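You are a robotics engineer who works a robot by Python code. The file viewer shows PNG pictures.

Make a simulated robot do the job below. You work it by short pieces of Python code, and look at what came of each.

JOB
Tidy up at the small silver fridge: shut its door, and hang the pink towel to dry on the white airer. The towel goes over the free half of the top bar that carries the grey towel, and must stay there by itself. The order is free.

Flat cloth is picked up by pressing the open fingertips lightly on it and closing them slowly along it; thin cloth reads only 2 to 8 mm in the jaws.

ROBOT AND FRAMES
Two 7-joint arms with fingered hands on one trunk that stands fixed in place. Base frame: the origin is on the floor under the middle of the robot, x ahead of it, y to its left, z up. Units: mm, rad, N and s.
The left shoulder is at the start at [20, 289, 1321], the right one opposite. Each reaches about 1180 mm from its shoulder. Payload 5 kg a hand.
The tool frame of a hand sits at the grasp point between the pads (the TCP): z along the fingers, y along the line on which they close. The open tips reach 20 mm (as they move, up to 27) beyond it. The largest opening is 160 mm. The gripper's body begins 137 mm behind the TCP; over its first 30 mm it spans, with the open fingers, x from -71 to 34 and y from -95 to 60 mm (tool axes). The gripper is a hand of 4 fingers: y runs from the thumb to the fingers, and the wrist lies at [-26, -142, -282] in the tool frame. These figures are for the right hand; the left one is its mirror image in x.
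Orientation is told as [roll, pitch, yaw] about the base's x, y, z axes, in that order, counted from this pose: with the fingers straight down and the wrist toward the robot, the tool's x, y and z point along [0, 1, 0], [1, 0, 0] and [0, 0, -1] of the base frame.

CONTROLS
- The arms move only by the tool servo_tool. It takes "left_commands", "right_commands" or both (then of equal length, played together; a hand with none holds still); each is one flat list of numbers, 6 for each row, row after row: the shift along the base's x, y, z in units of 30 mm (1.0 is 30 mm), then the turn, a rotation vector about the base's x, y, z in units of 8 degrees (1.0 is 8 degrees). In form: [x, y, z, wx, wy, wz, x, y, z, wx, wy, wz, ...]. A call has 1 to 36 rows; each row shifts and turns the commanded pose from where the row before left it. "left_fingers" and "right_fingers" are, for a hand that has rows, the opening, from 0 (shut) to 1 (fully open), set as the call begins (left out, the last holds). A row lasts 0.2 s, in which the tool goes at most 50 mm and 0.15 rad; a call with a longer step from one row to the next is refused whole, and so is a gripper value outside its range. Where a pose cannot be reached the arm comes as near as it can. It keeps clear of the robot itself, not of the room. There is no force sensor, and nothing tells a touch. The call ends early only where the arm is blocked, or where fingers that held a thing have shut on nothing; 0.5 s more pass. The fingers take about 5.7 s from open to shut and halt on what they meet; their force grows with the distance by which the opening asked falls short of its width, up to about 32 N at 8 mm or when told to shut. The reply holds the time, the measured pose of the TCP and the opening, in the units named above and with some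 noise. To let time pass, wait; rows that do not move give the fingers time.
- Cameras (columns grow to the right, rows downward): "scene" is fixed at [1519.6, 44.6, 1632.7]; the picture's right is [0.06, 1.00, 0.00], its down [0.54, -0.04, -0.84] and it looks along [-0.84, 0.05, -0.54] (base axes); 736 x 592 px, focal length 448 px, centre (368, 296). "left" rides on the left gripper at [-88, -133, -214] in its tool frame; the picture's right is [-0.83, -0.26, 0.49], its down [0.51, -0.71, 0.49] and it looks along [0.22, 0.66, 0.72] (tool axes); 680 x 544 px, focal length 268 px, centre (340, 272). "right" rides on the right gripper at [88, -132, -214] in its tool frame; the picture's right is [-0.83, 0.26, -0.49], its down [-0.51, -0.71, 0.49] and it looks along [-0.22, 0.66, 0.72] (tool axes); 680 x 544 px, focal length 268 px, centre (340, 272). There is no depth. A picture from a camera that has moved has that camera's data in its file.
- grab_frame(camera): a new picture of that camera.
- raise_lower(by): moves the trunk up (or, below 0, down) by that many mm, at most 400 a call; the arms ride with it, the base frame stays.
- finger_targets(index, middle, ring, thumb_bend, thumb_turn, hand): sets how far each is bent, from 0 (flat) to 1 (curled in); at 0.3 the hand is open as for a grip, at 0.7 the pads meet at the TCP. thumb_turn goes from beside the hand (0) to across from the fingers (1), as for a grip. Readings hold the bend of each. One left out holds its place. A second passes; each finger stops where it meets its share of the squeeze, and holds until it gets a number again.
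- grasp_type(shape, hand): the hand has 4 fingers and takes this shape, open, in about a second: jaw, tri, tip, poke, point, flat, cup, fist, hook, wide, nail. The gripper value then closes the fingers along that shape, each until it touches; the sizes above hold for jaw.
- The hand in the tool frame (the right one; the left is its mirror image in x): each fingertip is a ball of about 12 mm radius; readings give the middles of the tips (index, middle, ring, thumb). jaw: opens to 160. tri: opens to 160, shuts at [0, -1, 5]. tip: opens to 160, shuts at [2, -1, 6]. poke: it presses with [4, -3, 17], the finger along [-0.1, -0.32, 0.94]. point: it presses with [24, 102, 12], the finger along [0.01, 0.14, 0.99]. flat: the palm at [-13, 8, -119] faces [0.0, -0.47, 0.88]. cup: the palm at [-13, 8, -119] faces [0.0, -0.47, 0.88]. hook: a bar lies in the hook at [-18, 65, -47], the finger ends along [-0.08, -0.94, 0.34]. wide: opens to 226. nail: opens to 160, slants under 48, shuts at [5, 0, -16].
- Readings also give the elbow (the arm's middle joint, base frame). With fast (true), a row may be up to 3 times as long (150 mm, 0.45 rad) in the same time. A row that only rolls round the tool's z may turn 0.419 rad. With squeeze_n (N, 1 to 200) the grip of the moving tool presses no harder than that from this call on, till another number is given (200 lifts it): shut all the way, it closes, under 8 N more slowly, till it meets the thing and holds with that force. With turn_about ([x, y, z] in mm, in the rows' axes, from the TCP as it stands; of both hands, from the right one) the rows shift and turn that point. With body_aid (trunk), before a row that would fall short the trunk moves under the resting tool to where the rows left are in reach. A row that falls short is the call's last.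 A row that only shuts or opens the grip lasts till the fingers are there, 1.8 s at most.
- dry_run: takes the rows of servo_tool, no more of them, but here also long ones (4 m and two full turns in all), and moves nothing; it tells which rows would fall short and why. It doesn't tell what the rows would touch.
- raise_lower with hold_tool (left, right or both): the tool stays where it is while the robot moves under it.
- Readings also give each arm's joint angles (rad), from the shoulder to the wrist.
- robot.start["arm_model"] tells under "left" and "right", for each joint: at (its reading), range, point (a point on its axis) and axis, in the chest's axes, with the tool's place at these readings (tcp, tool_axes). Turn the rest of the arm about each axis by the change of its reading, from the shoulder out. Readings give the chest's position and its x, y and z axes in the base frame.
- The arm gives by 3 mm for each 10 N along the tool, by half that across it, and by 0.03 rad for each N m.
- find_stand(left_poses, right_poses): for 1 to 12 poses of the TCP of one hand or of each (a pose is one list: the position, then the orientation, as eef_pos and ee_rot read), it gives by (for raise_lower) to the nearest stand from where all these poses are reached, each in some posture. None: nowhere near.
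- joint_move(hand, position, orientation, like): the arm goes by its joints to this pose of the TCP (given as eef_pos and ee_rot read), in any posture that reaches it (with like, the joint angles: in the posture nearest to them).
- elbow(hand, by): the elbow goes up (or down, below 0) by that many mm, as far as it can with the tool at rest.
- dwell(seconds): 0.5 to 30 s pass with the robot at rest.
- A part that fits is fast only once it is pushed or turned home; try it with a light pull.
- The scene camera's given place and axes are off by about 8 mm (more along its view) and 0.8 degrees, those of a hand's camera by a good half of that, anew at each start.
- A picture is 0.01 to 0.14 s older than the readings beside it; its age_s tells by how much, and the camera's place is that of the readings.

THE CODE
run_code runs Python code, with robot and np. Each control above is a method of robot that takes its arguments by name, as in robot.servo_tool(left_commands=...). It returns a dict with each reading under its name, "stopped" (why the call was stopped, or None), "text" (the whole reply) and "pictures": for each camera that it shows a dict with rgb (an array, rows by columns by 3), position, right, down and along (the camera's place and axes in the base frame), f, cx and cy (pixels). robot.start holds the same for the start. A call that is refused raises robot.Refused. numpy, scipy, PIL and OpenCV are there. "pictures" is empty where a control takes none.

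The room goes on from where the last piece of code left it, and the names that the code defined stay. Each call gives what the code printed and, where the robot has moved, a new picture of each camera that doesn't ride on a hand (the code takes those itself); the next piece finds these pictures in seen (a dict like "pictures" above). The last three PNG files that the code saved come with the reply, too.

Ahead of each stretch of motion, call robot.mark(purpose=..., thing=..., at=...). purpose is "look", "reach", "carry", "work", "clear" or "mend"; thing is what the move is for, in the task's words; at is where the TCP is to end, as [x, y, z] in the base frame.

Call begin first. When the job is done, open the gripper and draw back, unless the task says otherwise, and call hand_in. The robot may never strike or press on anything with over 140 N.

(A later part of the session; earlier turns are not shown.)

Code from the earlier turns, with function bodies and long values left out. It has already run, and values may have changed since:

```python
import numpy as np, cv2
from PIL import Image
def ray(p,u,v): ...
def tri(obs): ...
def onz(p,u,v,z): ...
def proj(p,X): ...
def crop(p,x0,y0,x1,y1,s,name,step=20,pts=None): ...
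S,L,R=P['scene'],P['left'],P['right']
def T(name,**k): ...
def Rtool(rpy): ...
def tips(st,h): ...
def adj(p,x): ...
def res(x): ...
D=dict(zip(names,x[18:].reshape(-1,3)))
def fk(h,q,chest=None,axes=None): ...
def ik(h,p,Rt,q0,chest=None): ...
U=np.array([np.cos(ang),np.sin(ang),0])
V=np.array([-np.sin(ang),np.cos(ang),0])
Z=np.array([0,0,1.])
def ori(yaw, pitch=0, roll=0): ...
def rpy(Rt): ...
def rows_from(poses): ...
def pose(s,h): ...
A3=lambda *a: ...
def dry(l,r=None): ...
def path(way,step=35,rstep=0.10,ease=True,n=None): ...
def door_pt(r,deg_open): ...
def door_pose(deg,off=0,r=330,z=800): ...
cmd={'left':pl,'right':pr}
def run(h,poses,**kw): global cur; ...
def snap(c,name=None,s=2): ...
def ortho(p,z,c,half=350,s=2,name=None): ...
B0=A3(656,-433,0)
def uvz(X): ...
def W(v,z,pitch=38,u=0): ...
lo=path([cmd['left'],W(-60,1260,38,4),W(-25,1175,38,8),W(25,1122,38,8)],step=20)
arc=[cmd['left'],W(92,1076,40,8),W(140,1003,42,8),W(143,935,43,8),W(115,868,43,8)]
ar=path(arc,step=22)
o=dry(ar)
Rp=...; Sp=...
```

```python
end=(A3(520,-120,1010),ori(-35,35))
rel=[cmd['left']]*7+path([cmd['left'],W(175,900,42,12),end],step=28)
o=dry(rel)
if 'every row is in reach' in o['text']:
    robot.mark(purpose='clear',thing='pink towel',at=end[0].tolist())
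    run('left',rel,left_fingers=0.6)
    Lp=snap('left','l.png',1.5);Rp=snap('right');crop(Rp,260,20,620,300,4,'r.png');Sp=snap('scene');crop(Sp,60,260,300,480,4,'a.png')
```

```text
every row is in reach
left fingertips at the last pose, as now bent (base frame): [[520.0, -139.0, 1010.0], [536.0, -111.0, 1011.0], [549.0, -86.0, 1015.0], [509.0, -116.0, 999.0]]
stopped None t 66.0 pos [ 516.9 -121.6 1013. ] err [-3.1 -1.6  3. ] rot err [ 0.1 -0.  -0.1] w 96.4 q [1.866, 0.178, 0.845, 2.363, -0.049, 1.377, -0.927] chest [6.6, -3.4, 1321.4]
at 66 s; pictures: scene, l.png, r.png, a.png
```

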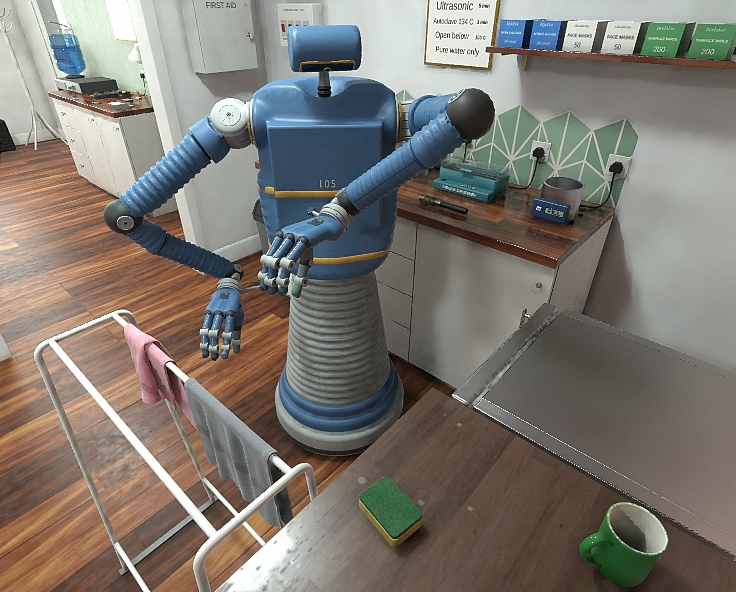

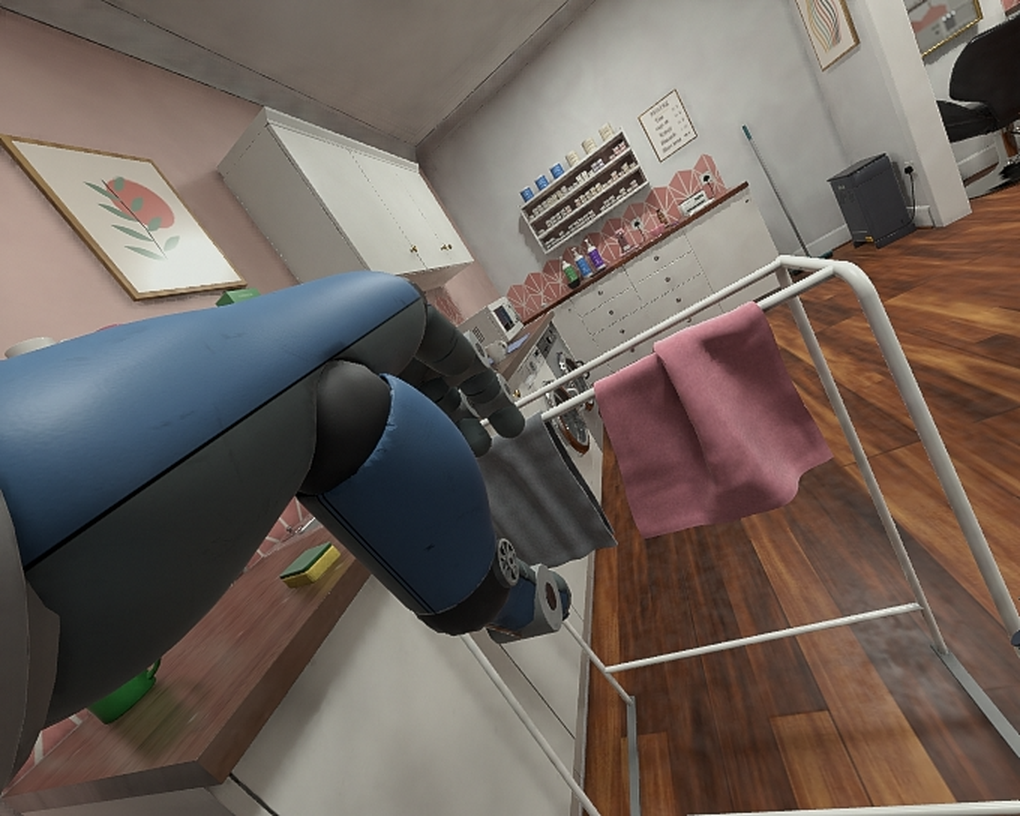

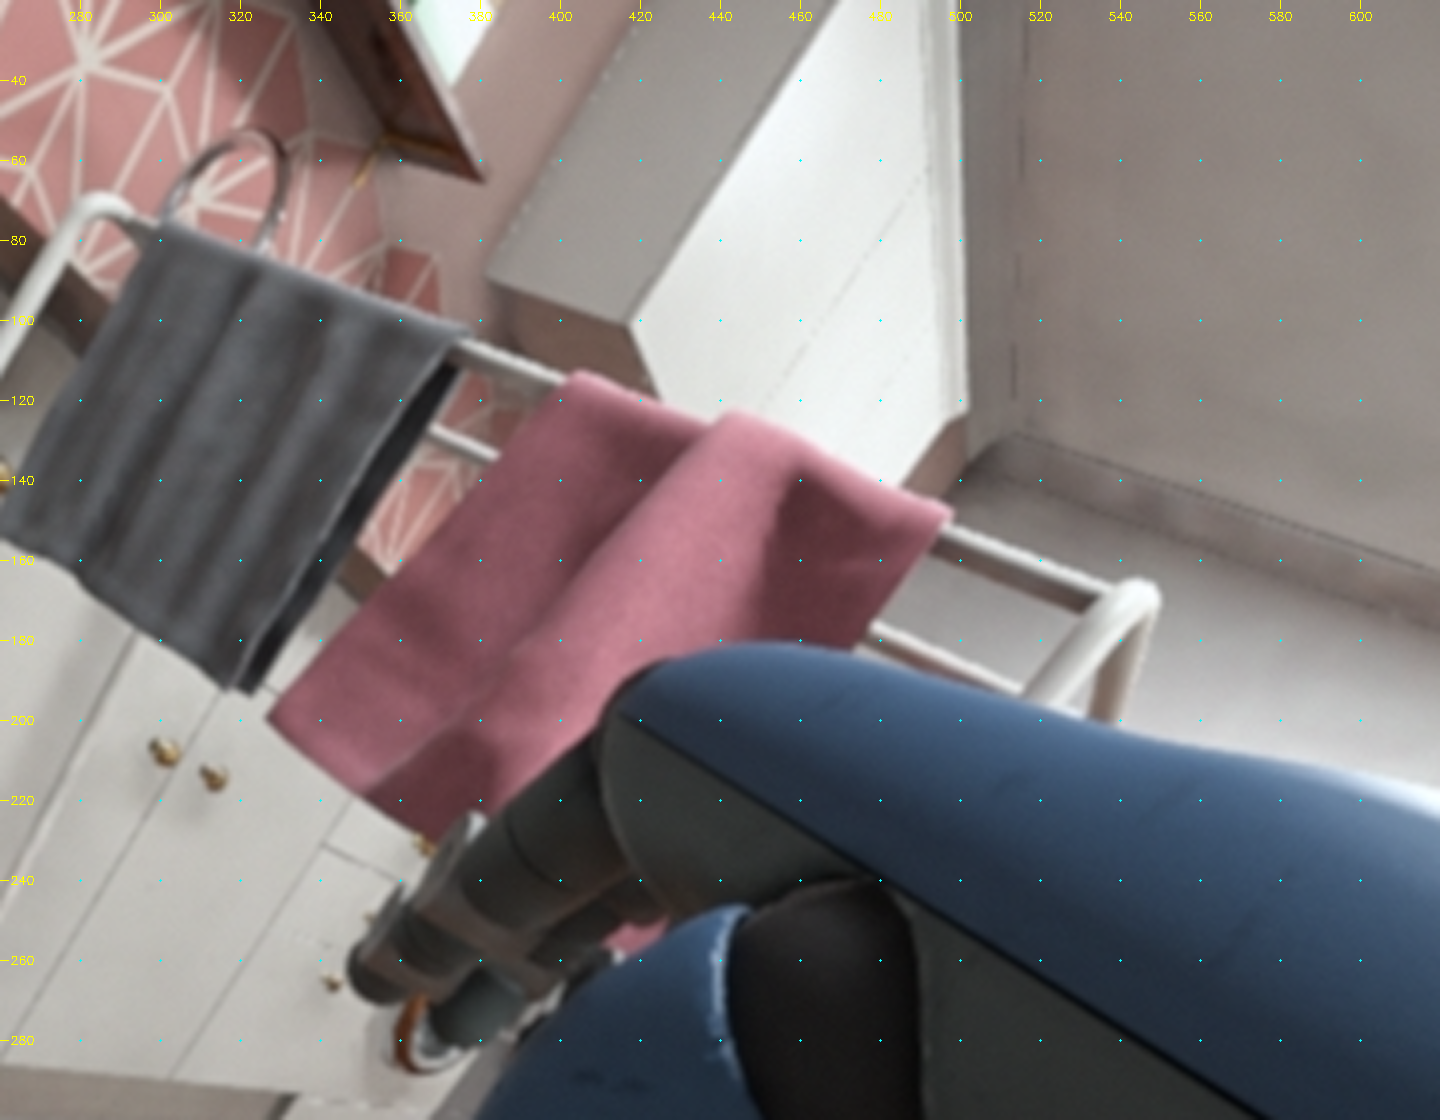

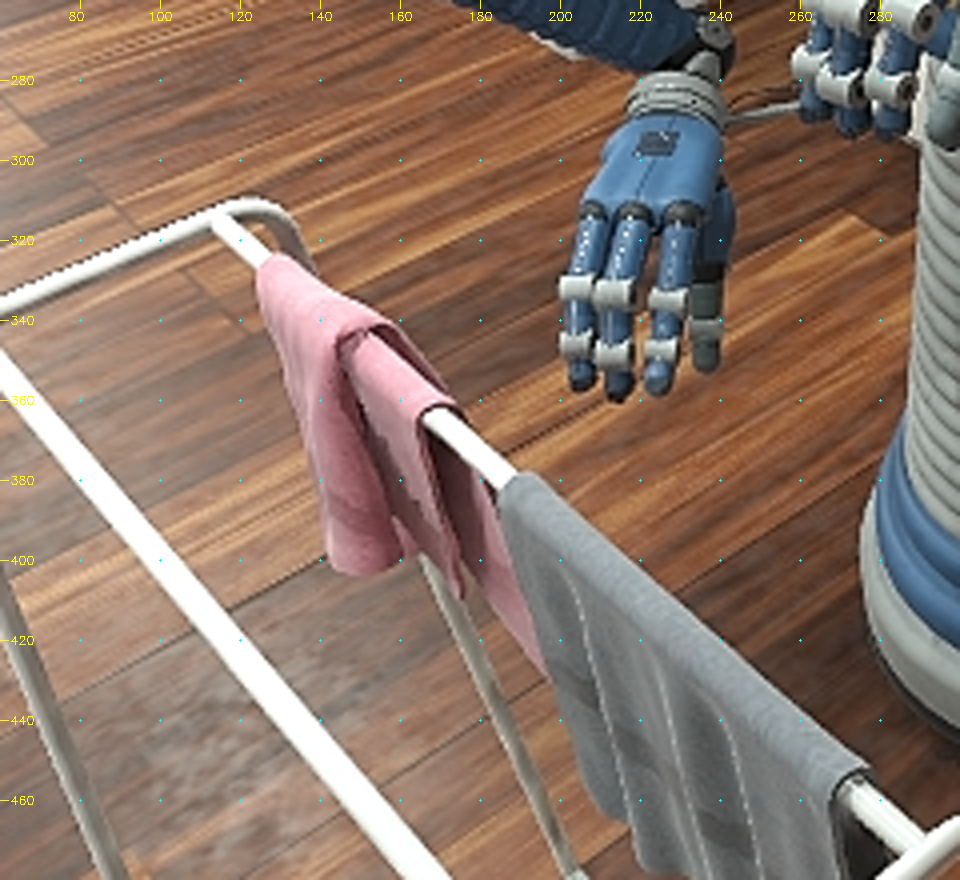

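```python
def pinkmask(p):
    a=p['rgb'].astype(int);return (a[...,0]>a[...,1]+25)&(a[...,2]>a[...,1]+3)
robot.dwell(seconds=3)
Lq=snap('left');Sq=snap('scene')
for p in (Lp,Lq):
    m=pinkmask(p)[195:380,385:570];ys,xs=np.nonzero(m);print(m.sum(),xs.mean(),ys.mean())
print('on bar',uvz(onz(Sq,127,325,954)),uvz(onz(Sq,168,363,954)))
ortho(Sq,848,(D['fh']+D['fl'])/2,320,1.5,'a.png')
Image.fromarray(cv2.resize(((S['rgb'].astype(int)+Sq['rgb'])//2).astype(np.uint8),None,fx=1.5,fy=1.5)).save('b.png')
crop(Lq,330,160,600,400,4,'c.png')
```

```text
9043 85.2472630764127 88.0521950680084
9665 84.50377651319192 88.27490946714951
on bar [-114.3    0.9  954. ] [ 98.9  -1.  954. ]
at 69 s; pictures: scene, a.png, b.png, c.png
```

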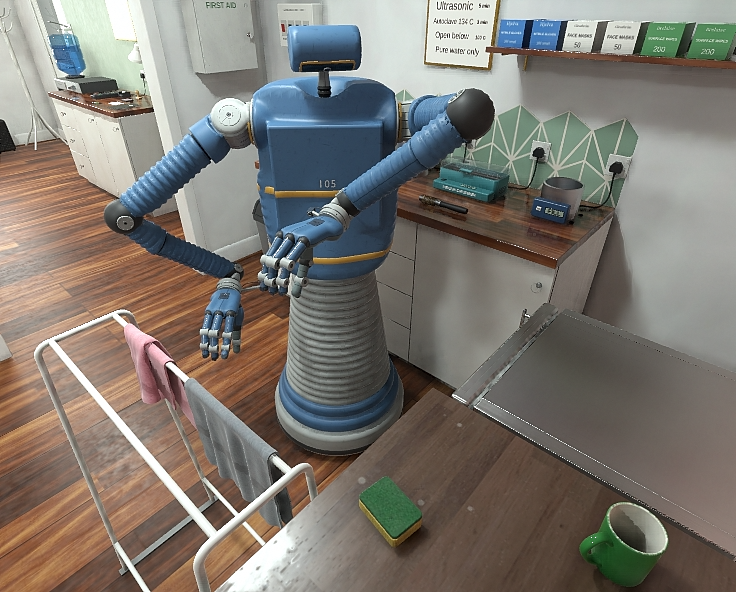

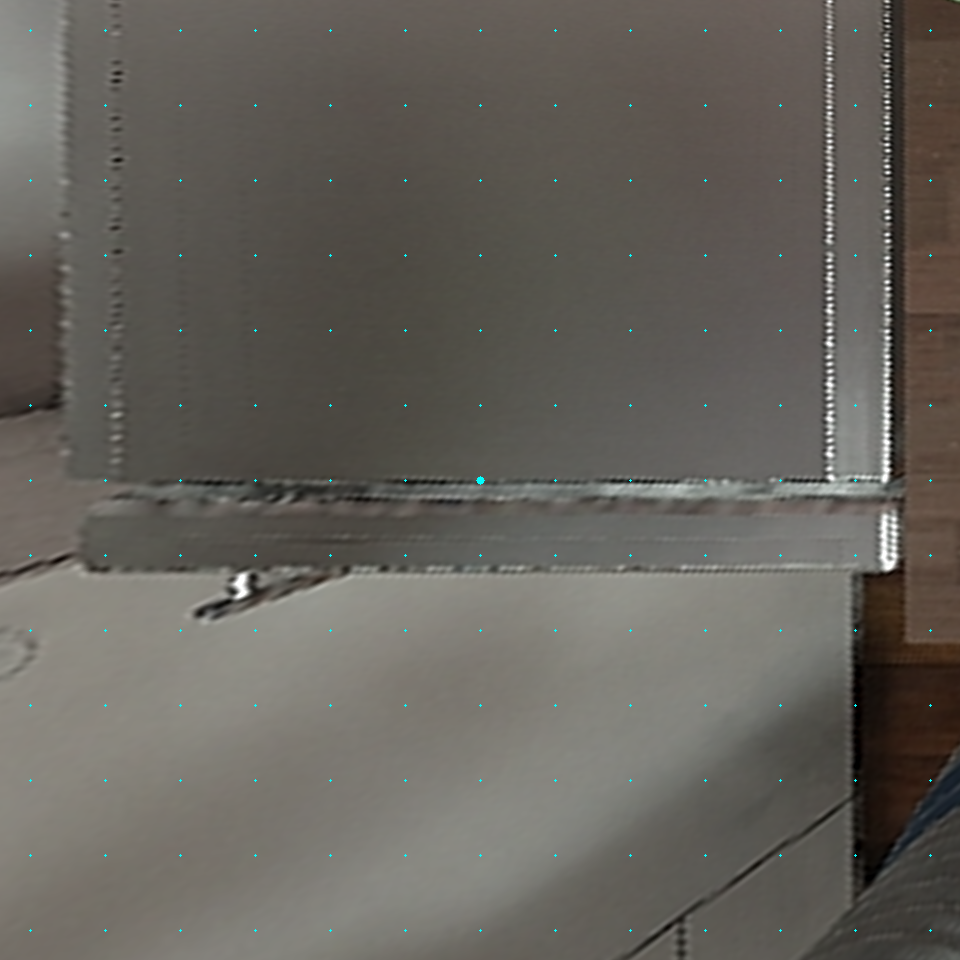

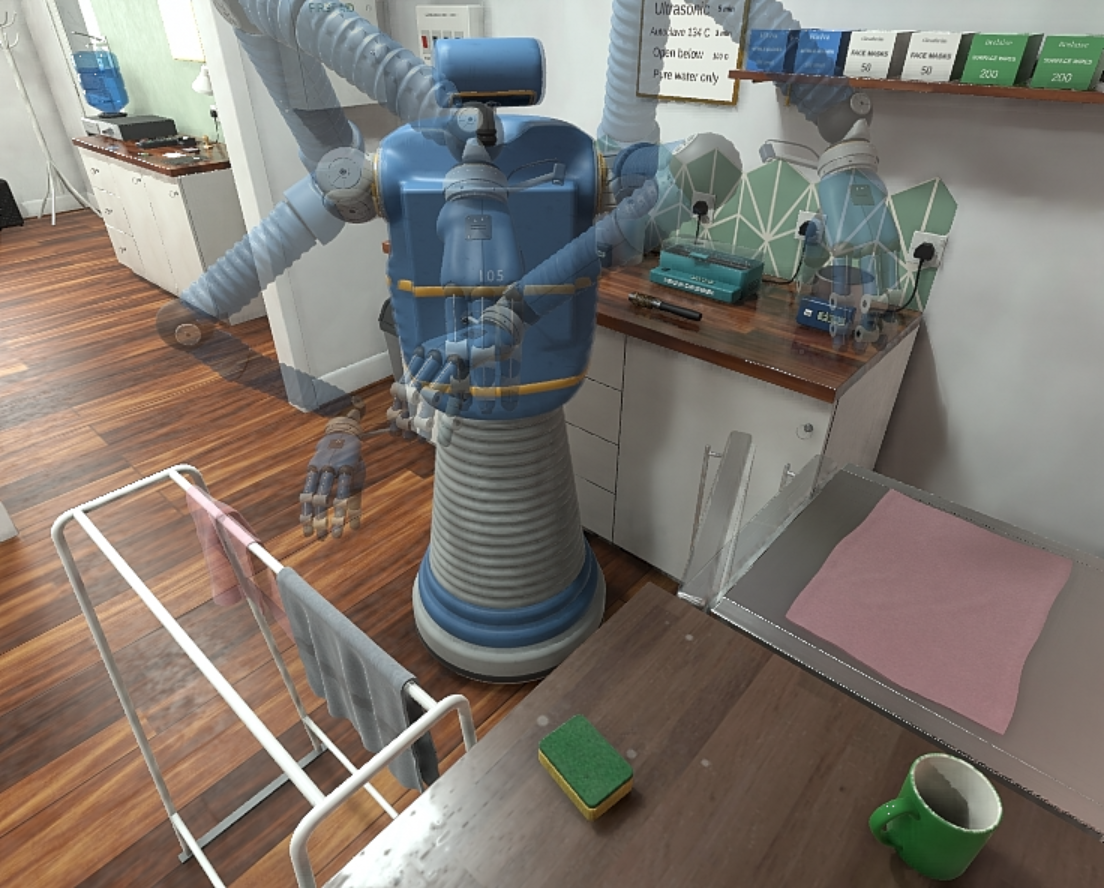

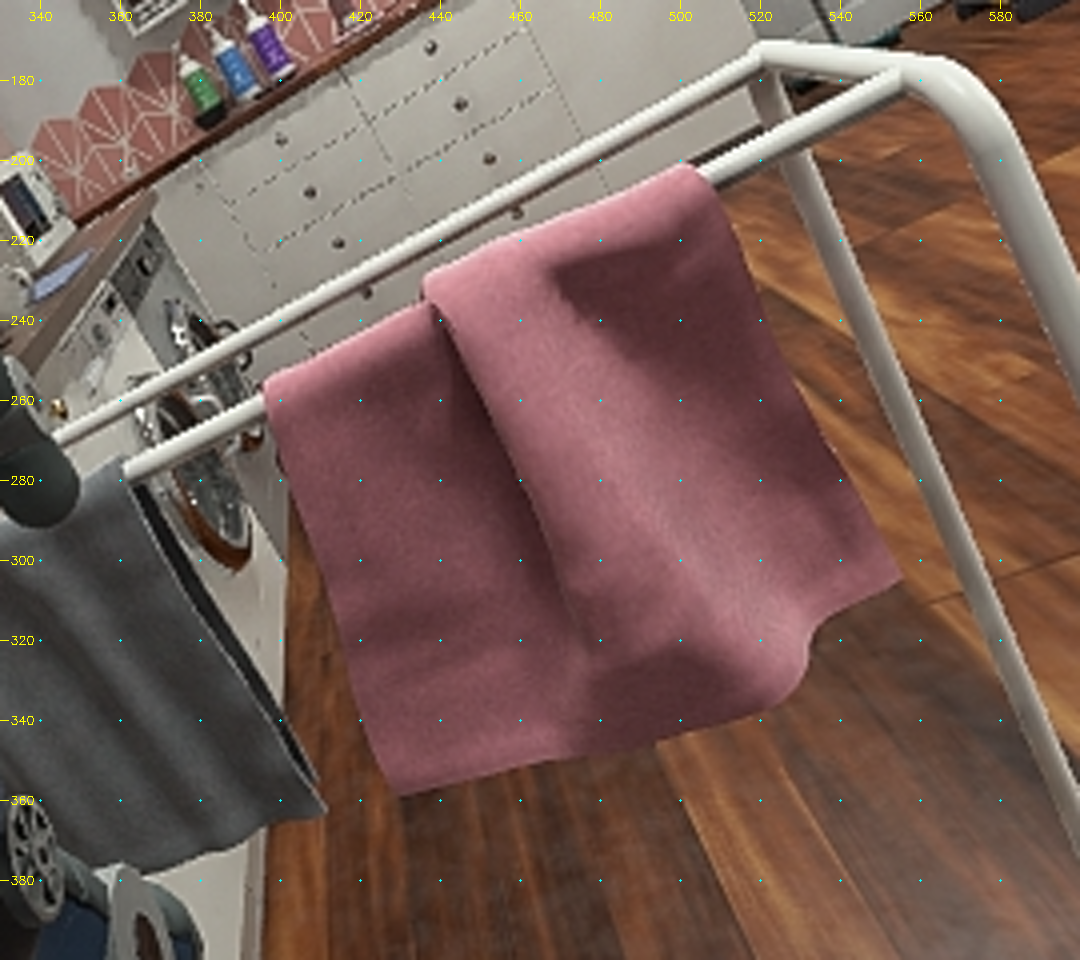

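Request:
hand_in()

```text
Handed in.
```

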